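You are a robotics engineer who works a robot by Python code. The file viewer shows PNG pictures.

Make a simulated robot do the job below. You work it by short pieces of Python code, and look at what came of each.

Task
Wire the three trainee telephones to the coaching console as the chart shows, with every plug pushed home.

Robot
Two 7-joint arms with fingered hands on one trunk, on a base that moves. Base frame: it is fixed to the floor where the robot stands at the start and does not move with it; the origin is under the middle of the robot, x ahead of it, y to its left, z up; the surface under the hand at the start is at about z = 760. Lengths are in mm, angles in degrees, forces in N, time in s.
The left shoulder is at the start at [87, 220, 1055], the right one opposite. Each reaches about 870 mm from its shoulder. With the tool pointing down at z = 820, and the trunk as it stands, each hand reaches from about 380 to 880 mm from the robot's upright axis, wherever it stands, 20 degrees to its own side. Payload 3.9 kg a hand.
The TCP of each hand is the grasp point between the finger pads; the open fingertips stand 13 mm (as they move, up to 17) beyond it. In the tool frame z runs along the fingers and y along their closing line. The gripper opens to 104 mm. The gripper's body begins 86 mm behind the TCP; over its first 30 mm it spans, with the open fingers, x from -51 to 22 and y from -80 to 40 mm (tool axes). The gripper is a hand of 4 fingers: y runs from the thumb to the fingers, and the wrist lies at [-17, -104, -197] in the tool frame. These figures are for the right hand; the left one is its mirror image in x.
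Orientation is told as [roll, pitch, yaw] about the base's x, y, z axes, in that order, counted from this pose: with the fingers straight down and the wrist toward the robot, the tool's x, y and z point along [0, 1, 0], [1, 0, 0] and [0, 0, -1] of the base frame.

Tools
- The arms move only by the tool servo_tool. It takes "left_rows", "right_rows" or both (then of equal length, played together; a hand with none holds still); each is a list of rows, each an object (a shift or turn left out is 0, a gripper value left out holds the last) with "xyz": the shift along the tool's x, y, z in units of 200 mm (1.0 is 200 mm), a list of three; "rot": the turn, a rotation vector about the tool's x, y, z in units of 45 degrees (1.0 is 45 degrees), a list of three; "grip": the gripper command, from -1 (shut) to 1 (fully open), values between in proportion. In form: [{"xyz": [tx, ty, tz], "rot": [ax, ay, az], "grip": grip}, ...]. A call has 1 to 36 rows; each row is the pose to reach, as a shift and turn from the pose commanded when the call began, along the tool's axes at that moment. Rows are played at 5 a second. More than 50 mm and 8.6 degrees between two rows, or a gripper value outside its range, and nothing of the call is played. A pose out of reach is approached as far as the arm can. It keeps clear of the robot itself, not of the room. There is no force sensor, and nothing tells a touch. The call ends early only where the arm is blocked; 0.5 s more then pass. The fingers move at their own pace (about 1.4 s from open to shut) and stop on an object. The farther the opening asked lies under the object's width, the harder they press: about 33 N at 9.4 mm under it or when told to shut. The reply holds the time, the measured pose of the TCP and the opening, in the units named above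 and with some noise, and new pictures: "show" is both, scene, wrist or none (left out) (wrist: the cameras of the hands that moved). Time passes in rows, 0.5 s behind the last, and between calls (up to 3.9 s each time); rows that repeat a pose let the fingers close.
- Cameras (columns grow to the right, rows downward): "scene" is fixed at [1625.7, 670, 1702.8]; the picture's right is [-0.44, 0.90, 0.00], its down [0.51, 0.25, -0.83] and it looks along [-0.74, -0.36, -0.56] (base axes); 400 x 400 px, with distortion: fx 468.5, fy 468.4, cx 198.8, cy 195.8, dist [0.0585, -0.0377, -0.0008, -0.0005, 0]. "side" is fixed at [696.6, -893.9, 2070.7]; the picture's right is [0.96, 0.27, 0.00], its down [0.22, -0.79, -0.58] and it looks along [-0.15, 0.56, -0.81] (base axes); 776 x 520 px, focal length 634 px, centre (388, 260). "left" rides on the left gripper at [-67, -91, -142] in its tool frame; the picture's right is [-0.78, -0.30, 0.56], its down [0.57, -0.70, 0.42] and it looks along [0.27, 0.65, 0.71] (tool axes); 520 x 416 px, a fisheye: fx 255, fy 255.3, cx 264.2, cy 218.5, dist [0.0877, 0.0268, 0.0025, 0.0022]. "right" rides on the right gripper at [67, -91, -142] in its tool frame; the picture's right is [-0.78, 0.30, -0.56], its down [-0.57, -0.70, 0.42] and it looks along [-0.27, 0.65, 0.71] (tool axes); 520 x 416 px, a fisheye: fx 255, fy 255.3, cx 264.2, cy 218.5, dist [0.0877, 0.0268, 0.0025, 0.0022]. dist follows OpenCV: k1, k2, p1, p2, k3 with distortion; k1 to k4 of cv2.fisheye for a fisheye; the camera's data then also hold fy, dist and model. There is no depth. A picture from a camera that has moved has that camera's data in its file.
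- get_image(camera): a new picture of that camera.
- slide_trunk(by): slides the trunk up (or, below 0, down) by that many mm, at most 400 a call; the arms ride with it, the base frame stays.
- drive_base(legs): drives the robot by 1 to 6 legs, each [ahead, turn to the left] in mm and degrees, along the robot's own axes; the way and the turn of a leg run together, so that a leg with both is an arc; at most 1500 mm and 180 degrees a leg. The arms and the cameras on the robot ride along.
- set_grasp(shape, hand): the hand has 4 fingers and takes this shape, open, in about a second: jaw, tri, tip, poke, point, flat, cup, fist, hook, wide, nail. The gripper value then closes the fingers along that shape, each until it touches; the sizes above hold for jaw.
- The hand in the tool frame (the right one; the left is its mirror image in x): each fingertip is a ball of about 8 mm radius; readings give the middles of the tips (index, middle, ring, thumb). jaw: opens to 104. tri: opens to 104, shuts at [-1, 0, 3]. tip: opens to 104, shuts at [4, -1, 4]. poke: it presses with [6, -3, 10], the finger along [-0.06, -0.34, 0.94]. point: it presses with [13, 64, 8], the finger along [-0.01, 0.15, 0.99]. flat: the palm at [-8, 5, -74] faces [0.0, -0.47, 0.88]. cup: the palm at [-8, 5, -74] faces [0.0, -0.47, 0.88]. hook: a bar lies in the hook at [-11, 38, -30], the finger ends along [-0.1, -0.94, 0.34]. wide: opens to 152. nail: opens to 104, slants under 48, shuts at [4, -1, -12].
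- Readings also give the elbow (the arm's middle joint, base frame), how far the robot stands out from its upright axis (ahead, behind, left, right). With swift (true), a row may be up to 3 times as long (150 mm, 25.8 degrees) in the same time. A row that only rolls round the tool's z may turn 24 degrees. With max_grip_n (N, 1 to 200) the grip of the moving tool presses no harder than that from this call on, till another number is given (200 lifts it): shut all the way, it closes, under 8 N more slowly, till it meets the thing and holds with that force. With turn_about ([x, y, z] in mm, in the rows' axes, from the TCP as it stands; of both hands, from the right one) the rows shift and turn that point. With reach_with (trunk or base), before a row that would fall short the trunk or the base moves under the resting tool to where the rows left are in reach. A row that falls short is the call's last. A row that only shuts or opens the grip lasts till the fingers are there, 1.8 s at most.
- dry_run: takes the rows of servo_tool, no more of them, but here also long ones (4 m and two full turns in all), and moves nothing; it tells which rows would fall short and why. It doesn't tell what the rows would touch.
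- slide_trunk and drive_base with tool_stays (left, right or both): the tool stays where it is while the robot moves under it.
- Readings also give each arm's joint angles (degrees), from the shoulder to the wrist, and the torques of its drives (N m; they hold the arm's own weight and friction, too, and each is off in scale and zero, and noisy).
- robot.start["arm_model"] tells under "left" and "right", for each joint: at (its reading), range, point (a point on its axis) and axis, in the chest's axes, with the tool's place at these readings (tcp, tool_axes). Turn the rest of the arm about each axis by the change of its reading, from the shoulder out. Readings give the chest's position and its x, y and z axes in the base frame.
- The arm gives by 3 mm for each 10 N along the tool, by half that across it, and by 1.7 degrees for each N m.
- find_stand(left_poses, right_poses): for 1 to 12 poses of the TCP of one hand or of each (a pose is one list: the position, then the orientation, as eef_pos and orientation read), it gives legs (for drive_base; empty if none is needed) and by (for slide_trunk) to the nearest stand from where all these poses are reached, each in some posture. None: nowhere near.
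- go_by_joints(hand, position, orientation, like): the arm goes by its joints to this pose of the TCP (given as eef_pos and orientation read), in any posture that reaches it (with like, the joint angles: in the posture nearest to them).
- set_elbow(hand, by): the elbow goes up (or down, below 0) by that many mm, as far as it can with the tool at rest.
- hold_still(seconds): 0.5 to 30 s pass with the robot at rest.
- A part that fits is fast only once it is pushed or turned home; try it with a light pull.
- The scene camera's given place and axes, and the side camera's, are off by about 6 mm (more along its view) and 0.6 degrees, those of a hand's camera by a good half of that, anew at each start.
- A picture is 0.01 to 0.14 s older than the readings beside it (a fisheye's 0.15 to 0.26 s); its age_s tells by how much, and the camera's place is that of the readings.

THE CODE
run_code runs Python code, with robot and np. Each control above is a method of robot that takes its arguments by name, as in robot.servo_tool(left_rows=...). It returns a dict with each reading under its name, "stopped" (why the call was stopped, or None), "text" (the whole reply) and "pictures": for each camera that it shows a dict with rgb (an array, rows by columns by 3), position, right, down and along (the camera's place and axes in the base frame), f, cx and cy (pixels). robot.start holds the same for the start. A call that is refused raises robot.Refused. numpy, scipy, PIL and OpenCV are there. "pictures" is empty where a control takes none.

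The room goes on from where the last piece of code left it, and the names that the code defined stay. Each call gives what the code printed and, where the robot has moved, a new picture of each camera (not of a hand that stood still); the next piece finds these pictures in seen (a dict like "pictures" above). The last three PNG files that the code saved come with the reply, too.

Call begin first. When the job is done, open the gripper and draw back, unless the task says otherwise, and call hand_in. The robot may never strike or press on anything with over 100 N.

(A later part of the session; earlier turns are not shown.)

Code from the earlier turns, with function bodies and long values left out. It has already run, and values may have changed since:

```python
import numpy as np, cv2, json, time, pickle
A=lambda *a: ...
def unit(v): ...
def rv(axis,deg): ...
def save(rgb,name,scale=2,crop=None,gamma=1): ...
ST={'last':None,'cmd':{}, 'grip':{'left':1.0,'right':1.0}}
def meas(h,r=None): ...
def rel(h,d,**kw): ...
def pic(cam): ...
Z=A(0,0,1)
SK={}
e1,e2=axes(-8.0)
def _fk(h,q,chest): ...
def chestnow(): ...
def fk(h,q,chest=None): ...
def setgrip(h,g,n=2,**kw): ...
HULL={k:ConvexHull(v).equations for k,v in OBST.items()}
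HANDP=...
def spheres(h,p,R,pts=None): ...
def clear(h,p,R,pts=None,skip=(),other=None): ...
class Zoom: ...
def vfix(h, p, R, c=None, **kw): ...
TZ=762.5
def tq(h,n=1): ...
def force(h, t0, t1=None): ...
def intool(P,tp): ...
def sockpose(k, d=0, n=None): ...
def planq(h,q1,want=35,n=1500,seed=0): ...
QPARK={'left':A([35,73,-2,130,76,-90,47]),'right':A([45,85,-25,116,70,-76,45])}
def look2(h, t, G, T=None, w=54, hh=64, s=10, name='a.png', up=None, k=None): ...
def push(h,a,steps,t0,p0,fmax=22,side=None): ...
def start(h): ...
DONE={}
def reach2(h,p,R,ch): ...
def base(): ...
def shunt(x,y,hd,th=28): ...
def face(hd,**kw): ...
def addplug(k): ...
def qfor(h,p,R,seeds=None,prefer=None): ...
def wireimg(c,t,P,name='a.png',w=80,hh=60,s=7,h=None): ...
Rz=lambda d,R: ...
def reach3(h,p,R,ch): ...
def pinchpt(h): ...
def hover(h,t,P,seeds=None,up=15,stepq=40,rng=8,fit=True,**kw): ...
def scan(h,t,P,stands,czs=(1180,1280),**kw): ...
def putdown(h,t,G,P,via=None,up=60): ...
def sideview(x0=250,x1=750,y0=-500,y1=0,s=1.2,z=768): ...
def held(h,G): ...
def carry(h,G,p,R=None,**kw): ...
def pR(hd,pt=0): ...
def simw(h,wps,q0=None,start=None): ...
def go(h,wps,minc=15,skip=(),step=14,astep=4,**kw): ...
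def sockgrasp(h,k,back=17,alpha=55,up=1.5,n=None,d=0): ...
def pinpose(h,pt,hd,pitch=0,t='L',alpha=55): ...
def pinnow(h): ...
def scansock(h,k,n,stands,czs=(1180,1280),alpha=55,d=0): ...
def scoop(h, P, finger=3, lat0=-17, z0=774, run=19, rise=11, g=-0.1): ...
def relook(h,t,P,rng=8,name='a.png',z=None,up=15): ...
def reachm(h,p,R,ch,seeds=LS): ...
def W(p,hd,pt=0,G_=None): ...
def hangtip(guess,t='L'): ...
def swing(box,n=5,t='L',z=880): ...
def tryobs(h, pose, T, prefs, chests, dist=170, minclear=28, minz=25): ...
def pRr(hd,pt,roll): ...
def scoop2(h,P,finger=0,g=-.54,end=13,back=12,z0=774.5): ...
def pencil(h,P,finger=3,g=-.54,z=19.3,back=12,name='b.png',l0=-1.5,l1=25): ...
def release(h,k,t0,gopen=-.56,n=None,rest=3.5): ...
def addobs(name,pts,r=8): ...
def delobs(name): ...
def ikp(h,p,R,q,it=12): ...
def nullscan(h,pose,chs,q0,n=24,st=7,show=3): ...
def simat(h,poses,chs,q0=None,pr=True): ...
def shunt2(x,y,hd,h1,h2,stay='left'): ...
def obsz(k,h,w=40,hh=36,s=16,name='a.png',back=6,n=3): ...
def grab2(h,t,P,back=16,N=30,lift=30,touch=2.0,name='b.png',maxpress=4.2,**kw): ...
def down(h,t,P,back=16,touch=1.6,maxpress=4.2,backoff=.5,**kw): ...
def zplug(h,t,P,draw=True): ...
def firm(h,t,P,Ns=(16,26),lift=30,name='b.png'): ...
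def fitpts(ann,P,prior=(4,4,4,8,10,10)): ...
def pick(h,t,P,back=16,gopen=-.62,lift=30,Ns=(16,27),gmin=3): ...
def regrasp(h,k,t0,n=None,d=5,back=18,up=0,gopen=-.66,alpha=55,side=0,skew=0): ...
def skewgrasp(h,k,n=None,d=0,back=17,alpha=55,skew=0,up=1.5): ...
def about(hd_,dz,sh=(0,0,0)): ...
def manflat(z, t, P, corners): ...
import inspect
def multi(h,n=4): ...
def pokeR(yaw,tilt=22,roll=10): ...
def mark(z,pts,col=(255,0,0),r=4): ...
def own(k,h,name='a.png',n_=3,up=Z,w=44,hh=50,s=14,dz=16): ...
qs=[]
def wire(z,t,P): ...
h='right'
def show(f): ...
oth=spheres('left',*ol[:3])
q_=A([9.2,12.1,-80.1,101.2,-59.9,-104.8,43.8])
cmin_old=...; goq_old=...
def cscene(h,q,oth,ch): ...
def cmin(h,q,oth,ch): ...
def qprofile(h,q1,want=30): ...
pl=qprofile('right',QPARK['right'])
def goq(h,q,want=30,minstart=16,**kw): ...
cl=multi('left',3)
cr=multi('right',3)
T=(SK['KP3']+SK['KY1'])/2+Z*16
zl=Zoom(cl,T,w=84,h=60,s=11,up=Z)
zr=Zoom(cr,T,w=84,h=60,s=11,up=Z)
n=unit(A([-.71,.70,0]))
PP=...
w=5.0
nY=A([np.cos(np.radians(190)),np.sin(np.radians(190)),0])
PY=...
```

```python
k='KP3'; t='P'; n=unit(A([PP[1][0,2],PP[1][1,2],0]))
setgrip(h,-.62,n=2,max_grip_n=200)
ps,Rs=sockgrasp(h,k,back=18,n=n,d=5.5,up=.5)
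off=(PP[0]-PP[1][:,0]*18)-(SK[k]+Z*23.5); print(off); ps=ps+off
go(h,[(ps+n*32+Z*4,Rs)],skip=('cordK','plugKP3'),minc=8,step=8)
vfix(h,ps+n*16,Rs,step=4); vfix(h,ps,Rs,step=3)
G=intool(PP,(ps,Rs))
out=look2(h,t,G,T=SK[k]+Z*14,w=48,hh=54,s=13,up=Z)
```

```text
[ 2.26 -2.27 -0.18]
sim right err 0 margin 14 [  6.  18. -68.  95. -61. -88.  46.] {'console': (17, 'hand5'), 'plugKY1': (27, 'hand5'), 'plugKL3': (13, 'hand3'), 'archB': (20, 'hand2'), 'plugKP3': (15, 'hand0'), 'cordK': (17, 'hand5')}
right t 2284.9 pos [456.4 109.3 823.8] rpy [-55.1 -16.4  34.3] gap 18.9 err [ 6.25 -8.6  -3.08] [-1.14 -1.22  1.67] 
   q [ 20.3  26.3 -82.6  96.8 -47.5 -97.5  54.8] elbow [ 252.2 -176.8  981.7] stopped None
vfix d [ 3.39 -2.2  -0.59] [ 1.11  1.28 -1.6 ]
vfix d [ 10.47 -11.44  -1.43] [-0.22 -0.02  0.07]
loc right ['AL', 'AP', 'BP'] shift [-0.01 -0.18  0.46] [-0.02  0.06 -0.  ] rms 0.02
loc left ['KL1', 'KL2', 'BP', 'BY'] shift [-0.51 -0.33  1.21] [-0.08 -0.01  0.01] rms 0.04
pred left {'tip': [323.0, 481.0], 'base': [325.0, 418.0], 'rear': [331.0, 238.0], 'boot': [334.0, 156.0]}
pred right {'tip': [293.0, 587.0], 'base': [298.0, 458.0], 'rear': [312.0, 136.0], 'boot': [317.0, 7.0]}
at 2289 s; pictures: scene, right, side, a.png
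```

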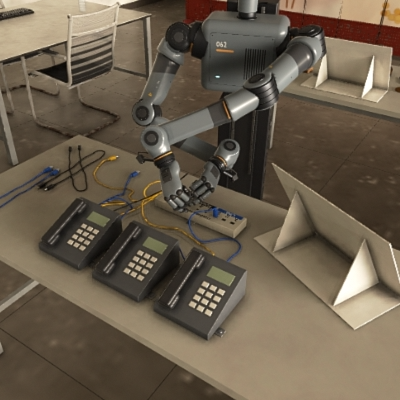

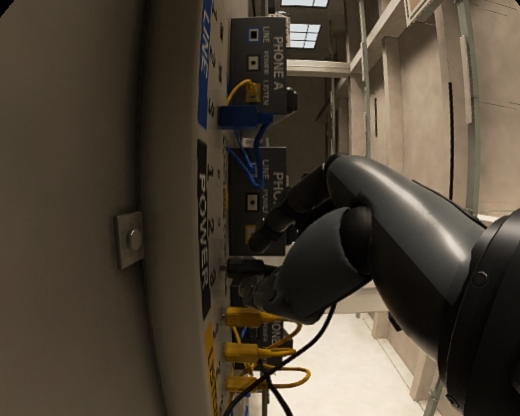

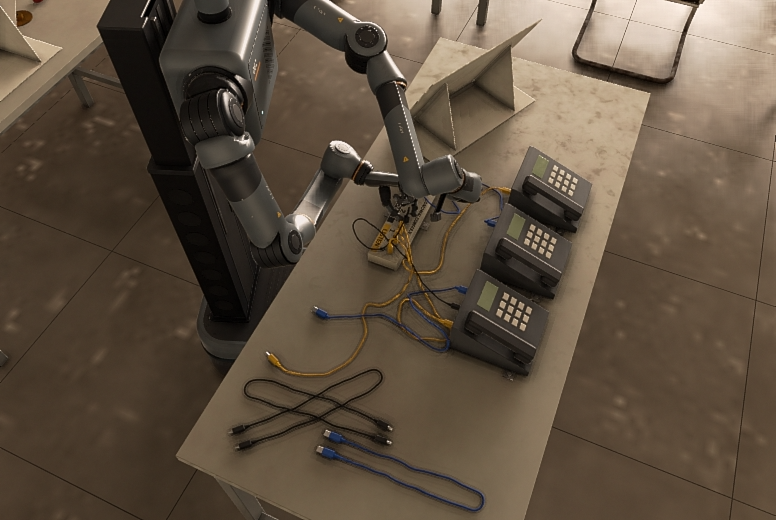

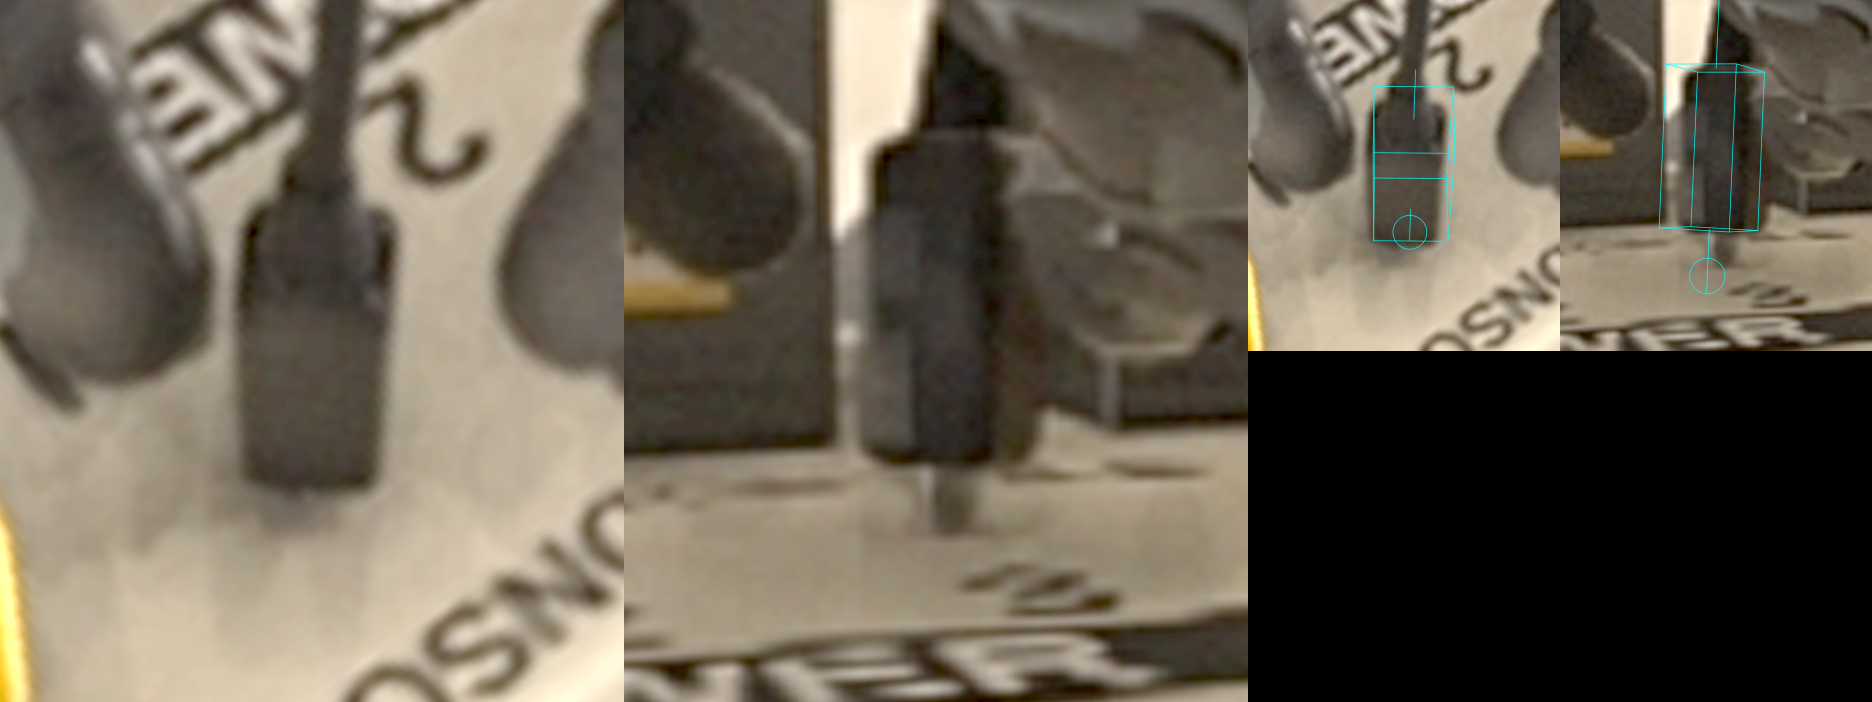

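```python
rel(h,PP[1][:,1]*2.7-Z*1.0,step=1.5,quiet=True,hold=2)
t0,p0=start(h)
r=setgrip(h,-1,n=5,max_grip_n=8); print(r['right_finger_gap'],force(h,t0))
r=setgrip(h,-1,n=2,max_grip_n=16); r=setgrip(h,-1,n=2,max_grip_n=27); print(r['right_finger_gap'],force(h,t0))
rel(h,-off*A([1,1,0])*.95,step=1,quiet=True,hold=1)
push(h,-Z,[1.,1.2,1.2],t0,p0,fmax=8)
out=look2(h,t,G,T=SK[k]+Z*14,w=48,hh=54,s=13,up=Z)
```

```text
6.6 [ 1.08  1.21 -2.91]
3.6 [ 2.28  3.01 -4.32]
cmd 1.0 meas 2.1 side [-1.  2.  0.] F [3. 2. 1.] gap 3.0
cmd 2.2 meas 2.1 side [-1.   1.9  0. ] F [3. 2. 1.] gap 3.0
cmd 3.4 meas 2.2 side [-1.1  1.8  0. ] F [3. 2. 4.] gap 3.0
loc right ['AL', 'AP', 'BP'] shift [-0.34 -0.46  0.38] [-0.03  0.05 -0.06] rms 0.03
loc left ['KL1', 'KL2', 'KP1', 'BP', 'BY'] shift [-0.31 -0.24  1.15] [-0.09  0.01  0.03] rms 0.04
pred left {'tip': [299.0, 470.0], 'base': [300.0, 406.0], 'rear': [303.0, 226.0], 'boot': [304.0, 144.0]}
pred right {'tip': [303.0, 618.0], 'base': [308.0, 486.0], 'rear': [322.0, 159.0], 'boot': [328.0, 28.0]}
at 2299 s; pictures: scene, right, side, a.png
```

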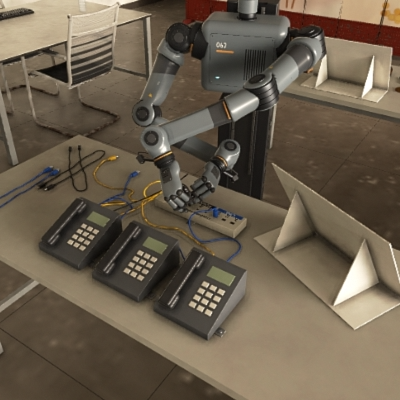

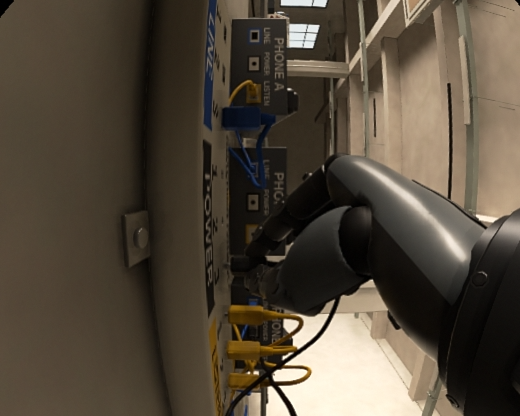

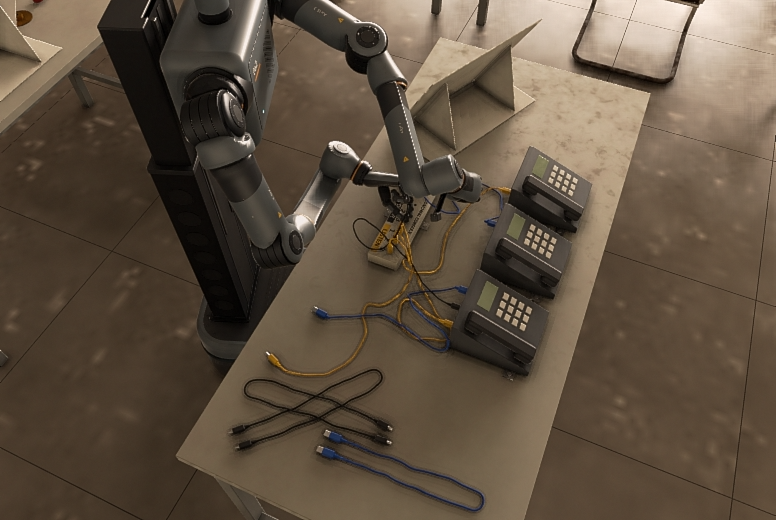

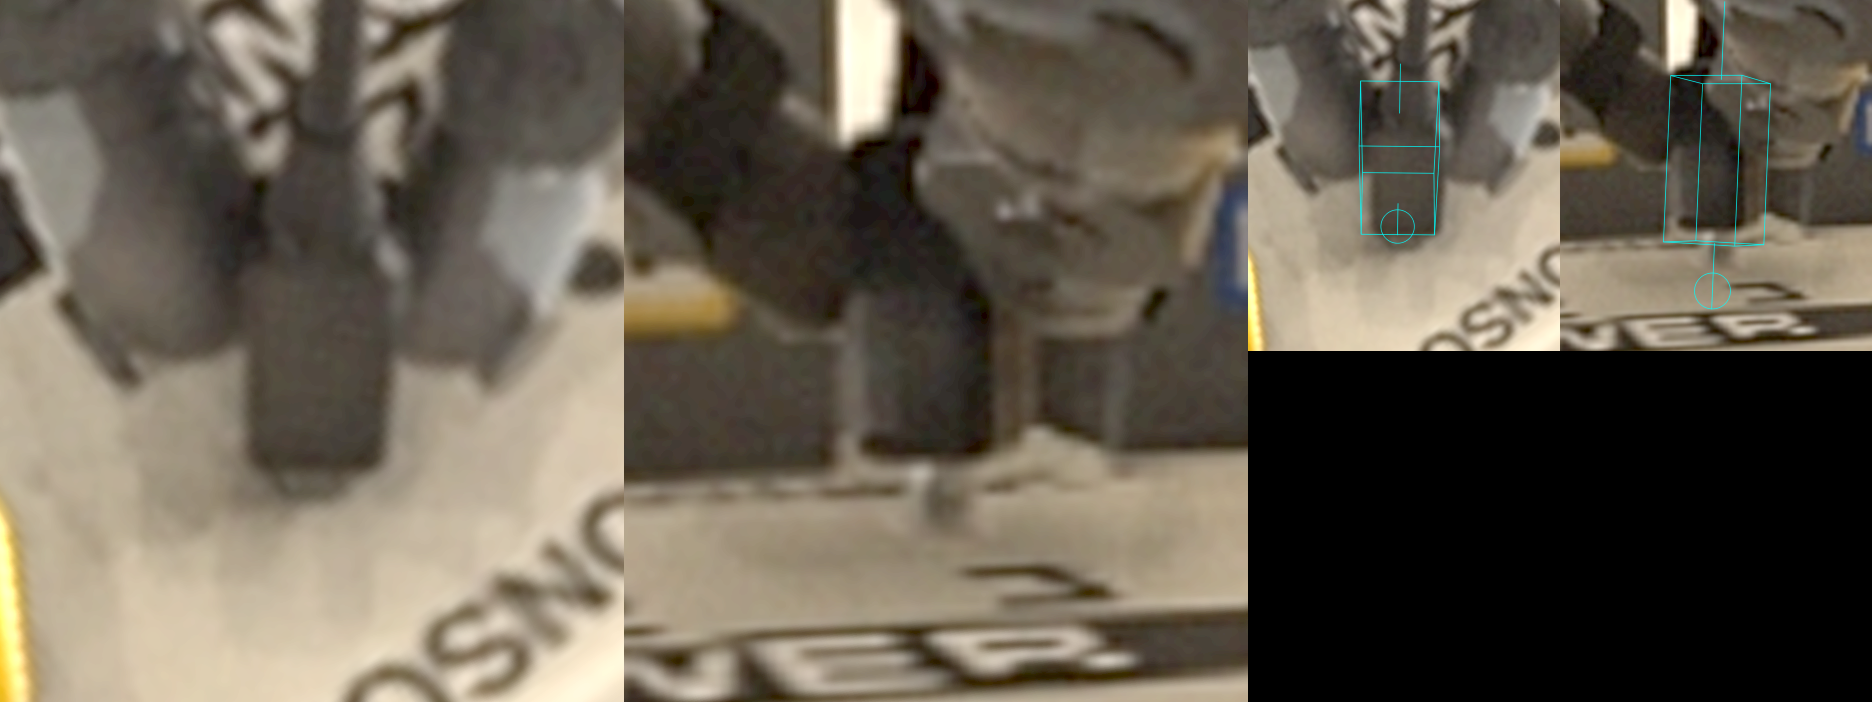

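```python
push(h,-Z,[1.3]*12,t0,p0,fmax=18.5)
out=look2(h,t,G,T=SK[k]+Z*14,w=48,hh=54,s=13,up=Z)
```

```text
cmd 4.7 meas 2.6 side [-1.8  2.3  0. ] F [2. 2. 9.] gap 3.0
cmd 6.0 meas 2.7 side [-2.1  2.4  0. ] F [ 3.  2. 10.] gap 2.7
cmd 7.3 meas 4.0 side [-2.5  1.6  0. ] F [ 2.  1. 12.] gap 3.0
cmd 8.6 meas 4.5 side [-2.3  1.4  0. ] F [ 1.  1. 14.] gap 3.2
cmd 9.9 meas 6.8 side [-2.2  2.7  0. ] F [ 1.  0. 11.] gap 3.3
cmd 11.2 meas 7.4 side [-1.6  0.9  0. ] F [ 1.  0. 12.] gap 3.3
cmd 12.5 meas 7.6 side [-1.8  0.7  0. ] F [ 2.  1. 14.] gap 3.3
cmd 13.8 meas 7.9 side [-1.7  0.7  0. ] F [ 1.  0. 17.] gap 3.5
!! STOP None t: 2303.7
left_eef_pos: [572.5, 140.0, 885.0]
left_orientation: [36.2, 15.5, 22.2]
left_finger_gap: 20.1
left_shape: tip
left_fingertips: [[-7.9, 18.9, 5.4], [11.7, -2.7, -46.3], [30.5, -7.2, -53.6], [-0.8, -20.0, 3.3]]
left_joint angles: [82.0, -5.2, -93.9, 50.0, 61.9, -95.1, 68.9]
left_joint torques: [15.86, 3.2, 3.67, -0.92, -1.15, -0.45, -0.19]
left_elbow: [320.8, 263.4, 1172.1]
right_eef_pos:
right t 2303.7 pos [467.8  97.  814. ] rpy [-53.8 -16.5  32. ] gap 3.5 err [ 7.98 -7.65  5.19] [-0.96 -1.87  1.27] 
   q [ 20.   27.4 -81.   96.2 -46.3 -96.4  56.7] elbow [ 252.9 -184.2  981.3] stopped None
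Traceback (most recent call last):
  File "code358", line 1, in <module>
    push(h,-Z,[1.3]*12,t0,p0,fmax=18.5)
    ~~~~^^^^^^^^^^^^^^^^^^^^^^^^^^^^^^^
RuntimeError: stopped
at 2304 s; pictures: scene, right, side
```

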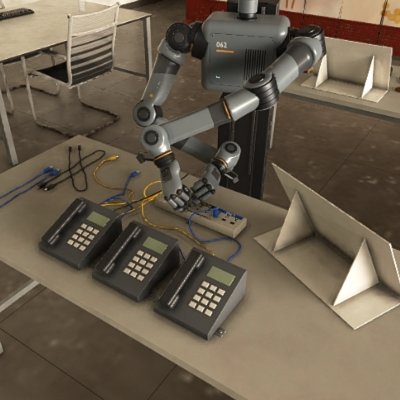

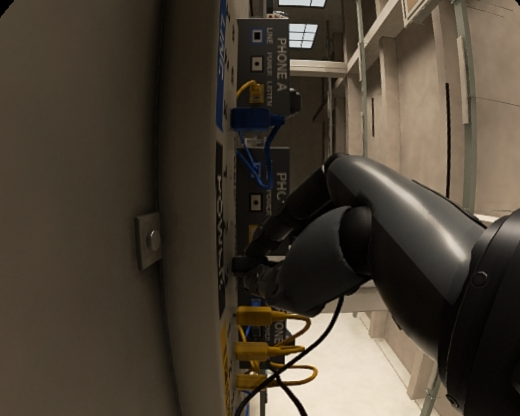

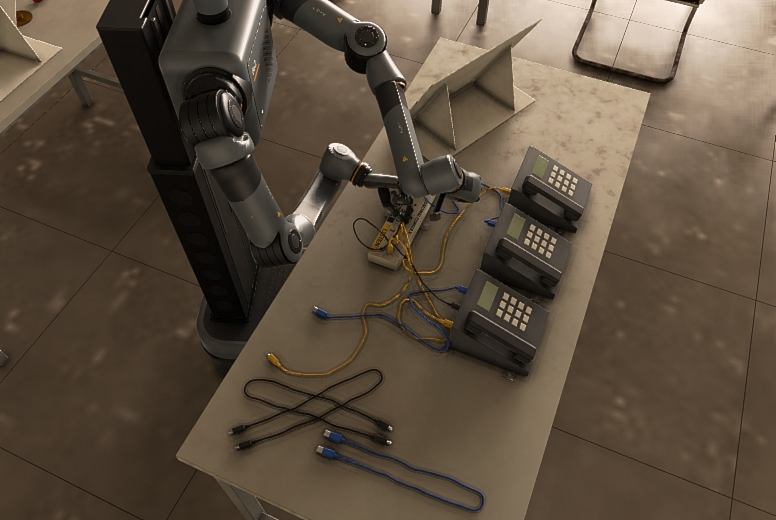

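```python
print(force(h,t0))
out=look2(h,t,G,T=SK[k]+Z*14,w=48,hh=54,s=13,up=Z)
release(h,k,t0,gopen=-.65)
def resync(h,n_=4):
    ps_=[];Rs_=[]
    for i in range(n_):
        r=robot.hold_still(seconds=.5); ST['last']=r; p_,R_=meas(h); ps_.append(p_); Rs_.append(R_)
    from scipy.spatial.transform import Rotation as Ro
    print('resync',np.mean(ps_,0)-ST['cmd'][h][0])
    ST['cmd'][h]=(np.mean(ps_,0),Ro.from_matrix(Rs_).mean().as_matrix())
rel(h,n*20+Z*2,step=5,quiet=True,hold=1)
resync(h)
rel(h,n*14-e1*8+Z*2,step=5,quiet=True,hold=1)
c=multi(h,4); print('cam',c['position']-SK[k])
zz=[Zoom(c,SK[kk]+Z*8,w=30,h=36,s=16,up=Z) for kk in ('KP3','KY1','KY2','KY3')]
save(np.hstack([z_.im for z_ in zz]),'b.png',1)
print(HANDP)
```

```text
[ 0.71 -1.02 19.69]
loc right ['AL', 'AP', 'BP'] shift [ 0.68 -0.66 -0.13] [-0.14 -0.01  0.01] rms 0.02
loc left ['KL1', 'KL2', 'KP1', 'BP', 'BY'] shift [ 0.84 -0.37  0.03] [-0.03 -0.02  0.02] rms 0.06
pred left {'tip': [304.0, 504.0], 'base': [304.0, 444.0], 'rear': [307.0, 272.0], 'boot': [308.0, 193.0]}
pred right {'tip': [294.0, 695.0], 'base': [300.0, 563.0], 'rear': [315.0, 235.0], 'boot': [320.0, 106.0]}
F before opening [1.72 0.87 3.44]
open 18.8
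resync [-1.02  0.31 -8.89]
cam [-194.58  104.7    32.67]
[[   8.   18.    4.    9.]
 [   9.   28.   -6.    9.]
 [  10.   37.  -28.   10.]
 [  12.   35.  -55.   10.]
 [  12.   33.  -80.   12.]
 [   0.  -18.    3.    9.]
 [   0.  -28.  -16.   10.]
 [   0.  -37.  -48.   13.]
 [   3.  -30.  -80.   18.]
 [ -11.   33.  -35.   10.]
 [ -11.    3.  -35.    9.]
 [ -33.   33.  -42.   10.]
 [ -32.    3.  -43.    9.]
 [ -37.   30.  -80.   13.]
 [ -15.    0. -105.   35.]
 [ -17.  -35. -120.   38.]
 [ -17.  -70. -155.   42.]
 [ -17. -104. -197.   55.]
 [  67.  -91. -142.   26.]
 [  55. -105. -160.   26.]]
at 2315 s; pictures: scene, right, side, a.png, b.png
```

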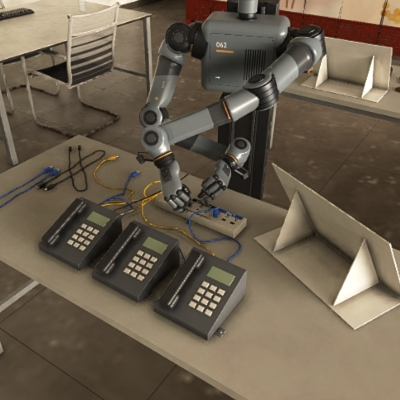

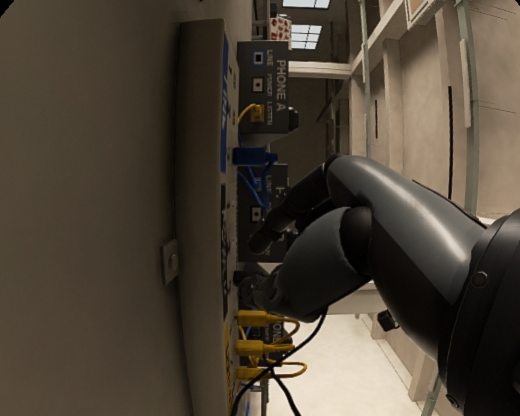

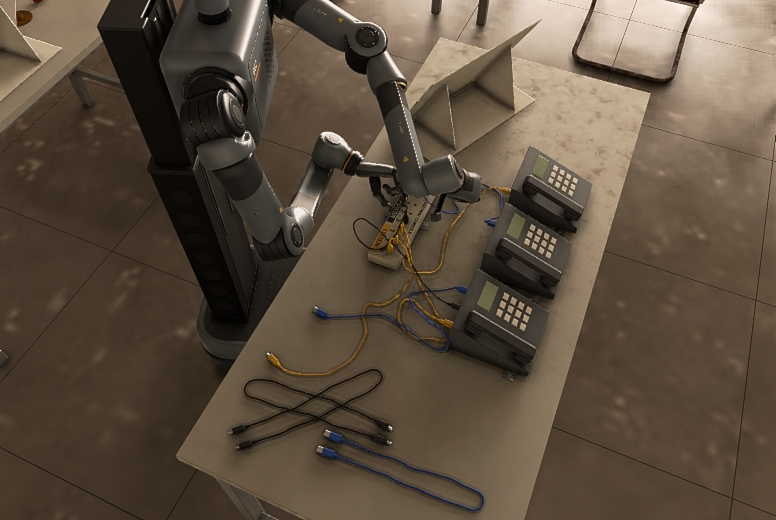

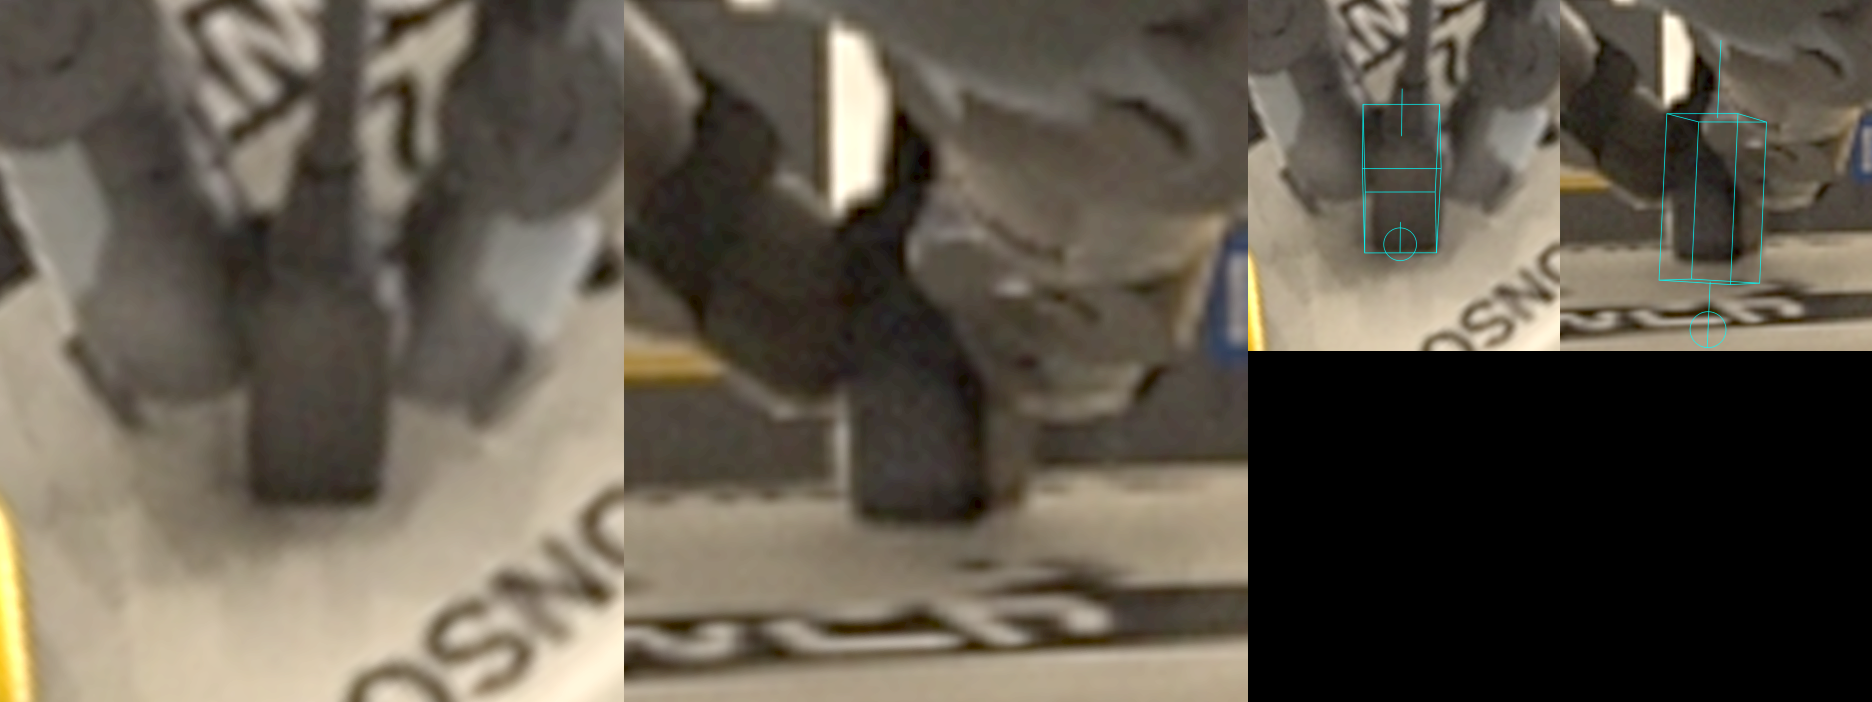

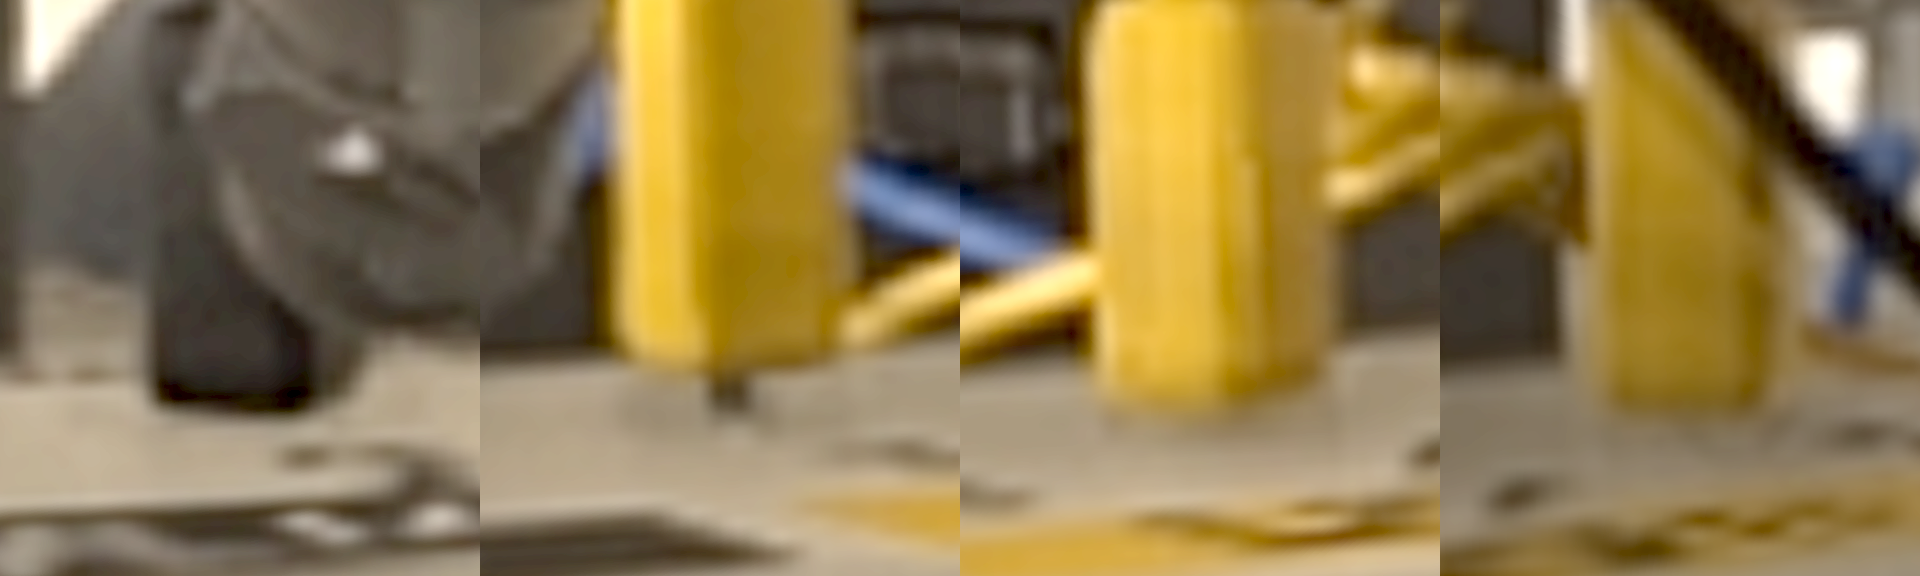

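```python
DONE['KP3']='K1'
p,R=ST['cmd'][h]
go(h,[(p-e1*45+Z*5+e2*5,R)],skip=('console',),step=10)
cr=multi('right',2); cl=multi('left',2); cs=pic('side')
save(cr['rgb'],'a.png',scale=5,crop=(180,230,380,416),gamma=.65)
save(cs['rgb'],'b.png',scale=8,crop=(340,160,480,300),gamma=.7)
save(cl['rgb'],'c.png',scale=5,crop=(340,280,520,416),gamma=.65)
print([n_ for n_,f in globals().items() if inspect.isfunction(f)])
```

```text
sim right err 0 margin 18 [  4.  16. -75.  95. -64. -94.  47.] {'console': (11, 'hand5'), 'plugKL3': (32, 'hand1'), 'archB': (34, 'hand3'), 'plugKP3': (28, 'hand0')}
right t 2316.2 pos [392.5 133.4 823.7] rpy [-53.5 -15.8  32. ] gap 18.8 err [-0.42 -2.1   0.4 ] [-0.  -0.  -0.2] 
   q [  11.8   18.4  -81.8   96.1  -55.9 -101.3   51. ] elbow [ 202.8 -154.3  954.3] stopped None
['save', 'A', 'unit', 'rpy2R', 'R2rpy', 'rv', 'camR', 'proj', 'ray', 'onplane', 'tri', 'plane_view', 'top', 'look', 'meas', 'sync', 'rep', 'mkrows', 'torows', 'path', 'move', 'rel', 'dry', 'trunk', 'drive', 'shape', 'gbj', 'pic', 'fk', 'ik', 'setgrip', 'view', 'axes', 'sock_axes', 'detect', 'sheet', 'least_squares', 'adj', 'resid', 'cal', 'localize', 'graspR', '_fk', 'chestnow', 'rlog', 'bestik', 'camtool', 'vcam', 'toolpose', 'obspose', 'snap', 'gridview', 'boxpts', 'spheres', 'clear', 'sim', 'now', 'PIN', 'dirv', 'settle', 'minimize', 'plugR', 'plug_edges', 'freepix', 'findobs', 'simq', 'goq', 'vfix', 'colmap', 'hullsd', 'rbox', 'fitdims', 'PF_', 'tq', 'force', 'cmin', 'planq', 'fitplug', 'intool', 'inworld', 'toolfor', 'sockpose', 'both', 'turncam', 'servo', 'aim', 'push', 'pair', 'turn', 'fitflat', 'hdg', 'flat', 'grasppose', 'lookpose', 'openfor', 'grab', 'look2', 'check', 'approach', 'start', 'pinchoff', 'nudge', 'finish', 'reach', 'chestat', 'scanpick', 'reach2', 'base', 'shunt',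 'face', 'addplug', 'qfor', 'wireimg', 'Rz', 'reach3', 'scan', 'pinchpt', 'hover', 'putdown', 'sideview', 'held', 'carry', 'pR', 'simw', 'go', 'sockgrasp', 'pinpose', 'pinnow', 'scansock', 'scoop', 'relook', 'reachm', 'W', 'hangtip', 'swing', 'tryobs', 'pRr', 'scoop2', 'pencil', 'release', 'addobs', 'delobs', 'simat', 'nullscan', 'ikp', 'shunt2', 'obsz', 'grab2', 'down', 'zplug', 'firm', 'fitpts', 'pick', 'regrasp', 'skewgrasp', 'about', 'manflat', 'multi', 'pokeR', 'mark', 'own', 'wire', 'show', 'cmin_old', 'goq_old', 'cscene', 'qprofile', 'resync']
at 2317 s; pictures: scene, right, side, a.png, b.png, c.png
```

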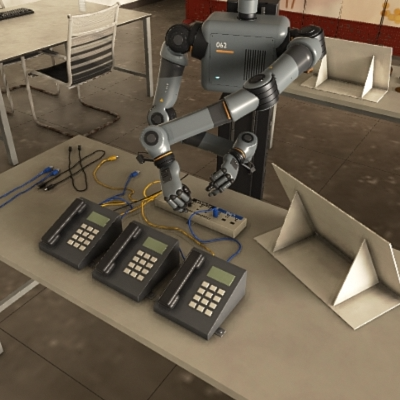

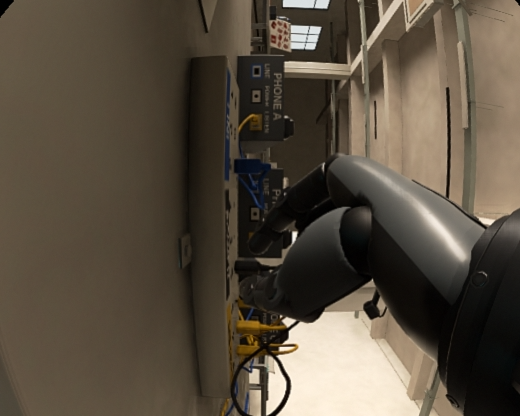

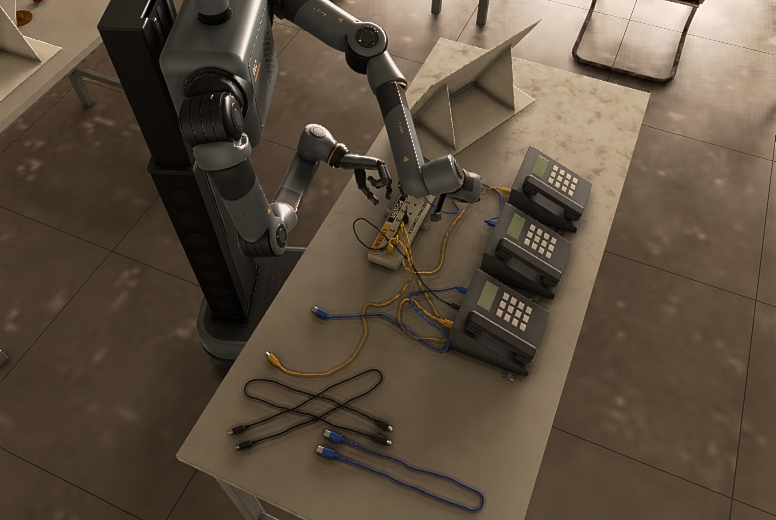

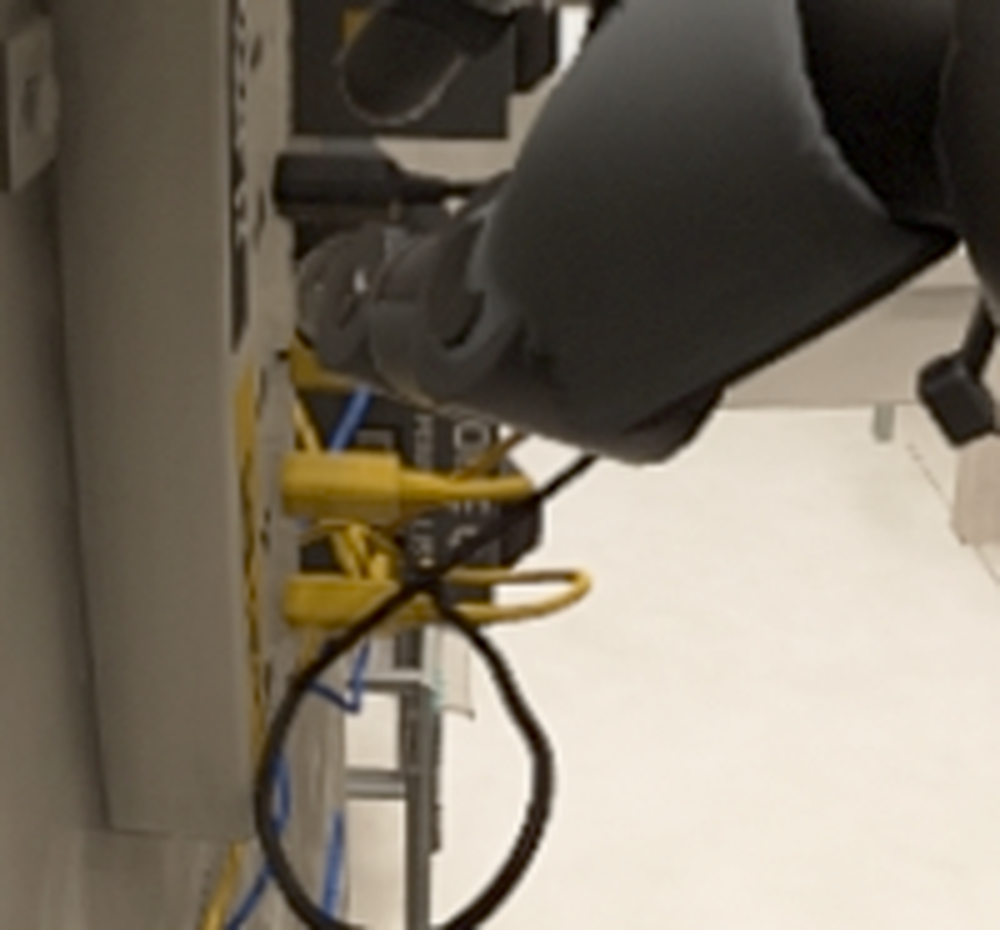

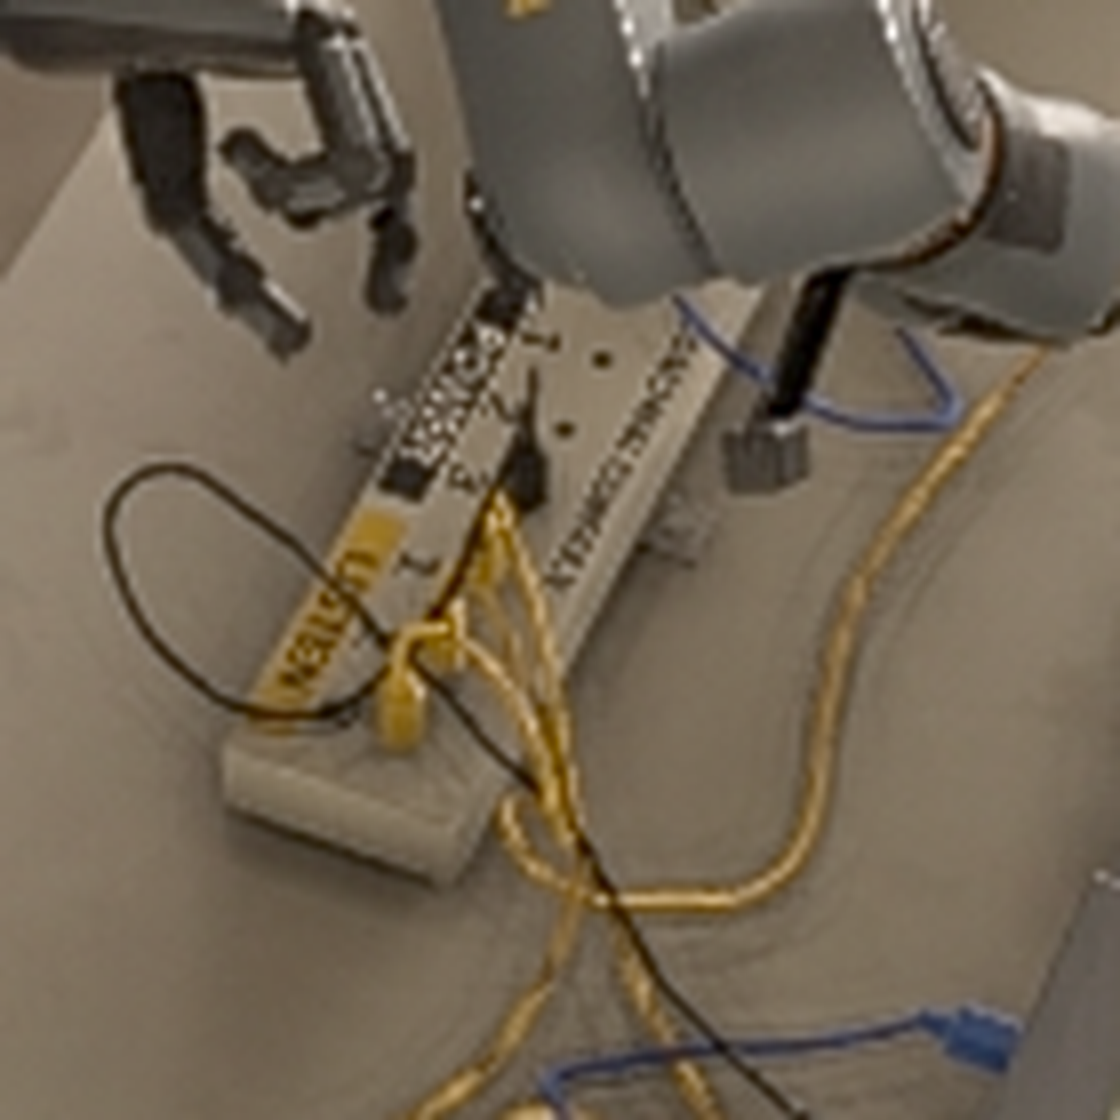

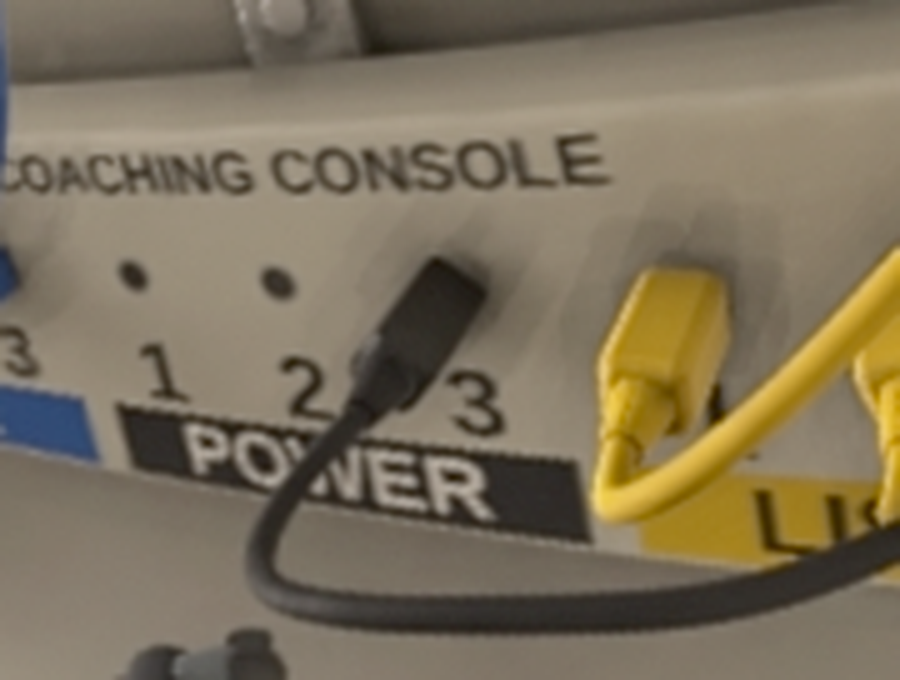

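```python
k='KY1'; t='Y'; n=rv(Z,2)@(-e1)
setgrip(h,-.68,n=2,max_grip_n=200); print(ST['last']['right_finger_gap'],ST['last']['right_fingertips'])
ps,Rs=sockgrasp(h,k,back=18.5,n=n,d=3,up=.5)
p,R=ST['cmd'][h]
go(h,[(p-e1*12+Z*6,R),(ps+n*70+Z*8+e2*15,Rs),(ps+n*42+Z*2,Rs)],skip=('cordK',),minc=8,step=9)
vfix(h,ps+n*30,Rs,step=4); t0=tq(h,2); vfix(h,ps+n*14,Rs,step=3); print(force(h,t0))
G=intool(PY,(ps,Rs))
out=look2(h,t,G,T=SK[k]+Z*18+n*6,w=66,hh=54,s=10,up=Z)
```

```text
15.2 [[8.4, 15.2, 3.9], [-10.8, -3.0, -46.2], [-29.8, -6.8, -53.7], [0.6, -17.0, 2.7]]
sim right err 0 margin 19 [  1.  61. -69. 116. -75. -45.  64.] {'console': (13, 'hand5'), 'plugKY2': (25, 'hand5'), 'plugKY1': (25, 'hand0'), 'plugKY3': (27, 'hand5'), 'arch': (27, 'hand5'), 'plugKP3': (25, 'hand0'), 'cordK': (-17, 'hand6')}
right t 2321.8 pos [422.5  62.  823.8] rpy [-53.3 -16.   75.2] gap 14.9 err [0.81 0.27 0.75] [-0.23  0.12 -0.32] 
   q [ 18.   64.  -87.7 117.  -69.1 -55.6  67.6] elbow [ 247.7 -330.9 1089.9] stopped None
vfix d [10.24 -0.17 -3.5 ] [0.19 0.01 0.26]
vfix d [16.94 -1.21 -0.38] [ 0.08 -0.03 -0.18]
[-1.87 -1.25  0.63]
loc right ['AP'] shift [ 0.35 -0.45  0.76] [-0.11  0.16  0.01] rms 0.02
loc left ['KL1', 'KL2', 'KP1', 'KP2', 'BP', 'BY'] shift [-0.28 -1.54  0.58] [-0.11  0.07 -0.01] rms 0.05
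pred left {'tip': [286.0, 376.0], 'base': [285.0, 312.0], 'rear': [284.0, 160.0], 'boot': [284.0, 92.0]}
pred right {'tip': [313.0, 552.0], 'base': [314.0, 426.0], 'rear': [315.0, 163.0], 'boot': [316.0, 58.0]}
at 2327 s; pictures: scene, right, side, a.png
```

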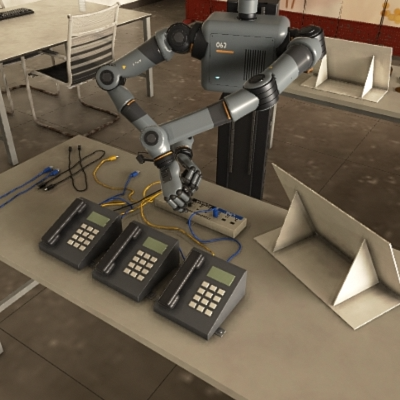

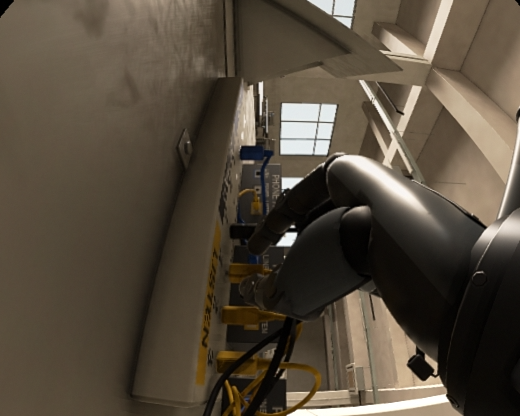

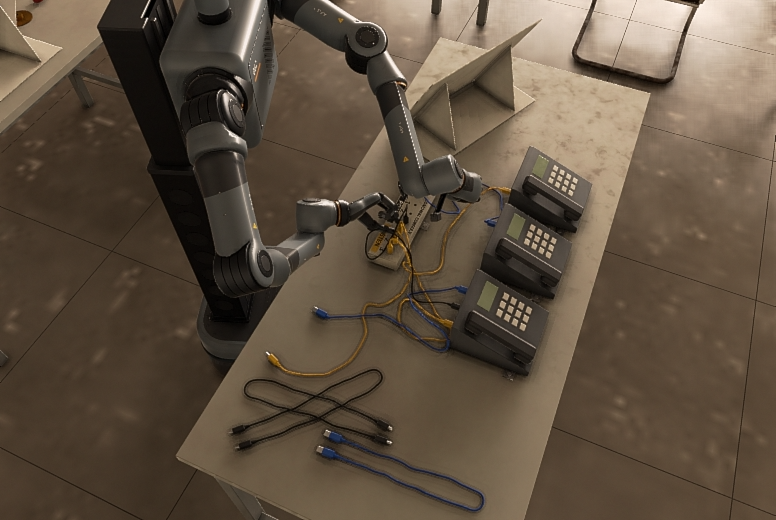

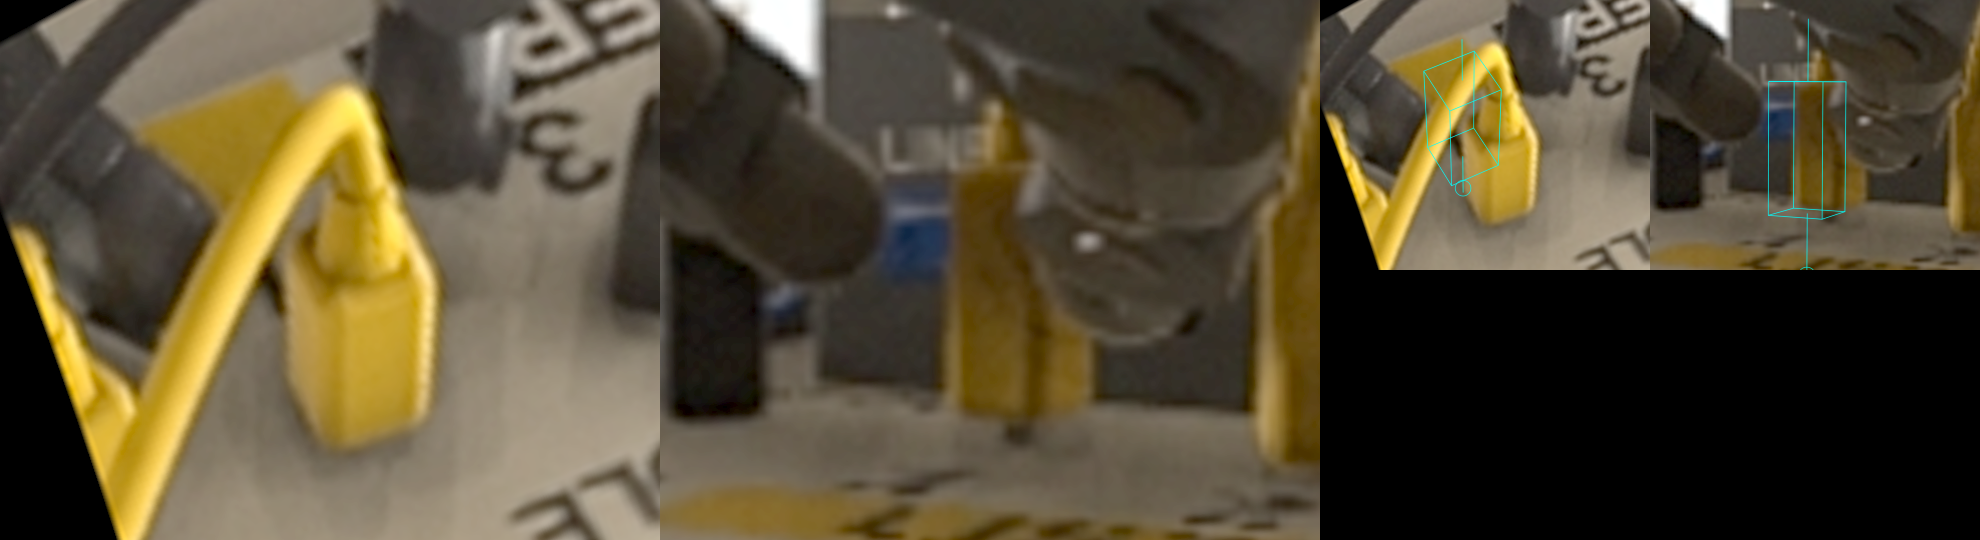

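```python
zl=out[0]; print(zl.px(SK[k]+Z*21.5),zl.px(SK[k]+Z*21.5+n*14))
t0=tq(h,3)
for i in range(4):
    rel(h,-n*3.5,step=2,quiet=True,hold=1); F=force(h,t0); print(F,A(ST['last']['right_fingertips'])[[0,3]].tolist())
    if np.linalg.norm(F)>6: break
out=look2(h,t,G,T=SK[k]+Z*18,w=66,hh=54,s=10,up=Z)
```

```text
[359.55 290.22] [290.82 193.32]
[-1.11 -0.85  0.86] [[8.4, 15.2, 3.9], [0.6, -17.0, 2.7]]
[-1.51 -1.22  1.04] [[8.4, 15.2, 3.9], [0.6, -17.0, 2.7]]
[-1.63 -1.16  1.19] [[8.4, 15.2, 3.9], [0.6, -17.0, 2.7]]
[-1.97  0.13  0.84] [[8.4, 15.2, 3.9], [0.6, -17.0, 2.7]]
loc right ['AP'] shift [ 0.23 -0.31  0.15] [-0.07  0.02  0.  ] rms 0.01
loc left ['KL1', 'KL2', 'KP1', 'KP2', 'BP', 'BY'] shift [-0.32 -1.59  0.52] [-0.11  0.07 -0.02] rms 0.06
pred left {'tip': [320.0, 412.0], 'base': [322.0, 351.0], 'rear': [324.0, 206.0], 'boot': [326.0, 140.0]}
pred right {'tip': [332.0, 539.0], 'base': [333.0, 418.0], 'rear': [335.0, 163.0], 'boot': [335.0, 62.0]}
at 2332 s; pictures: scene, right, side, a.png
```

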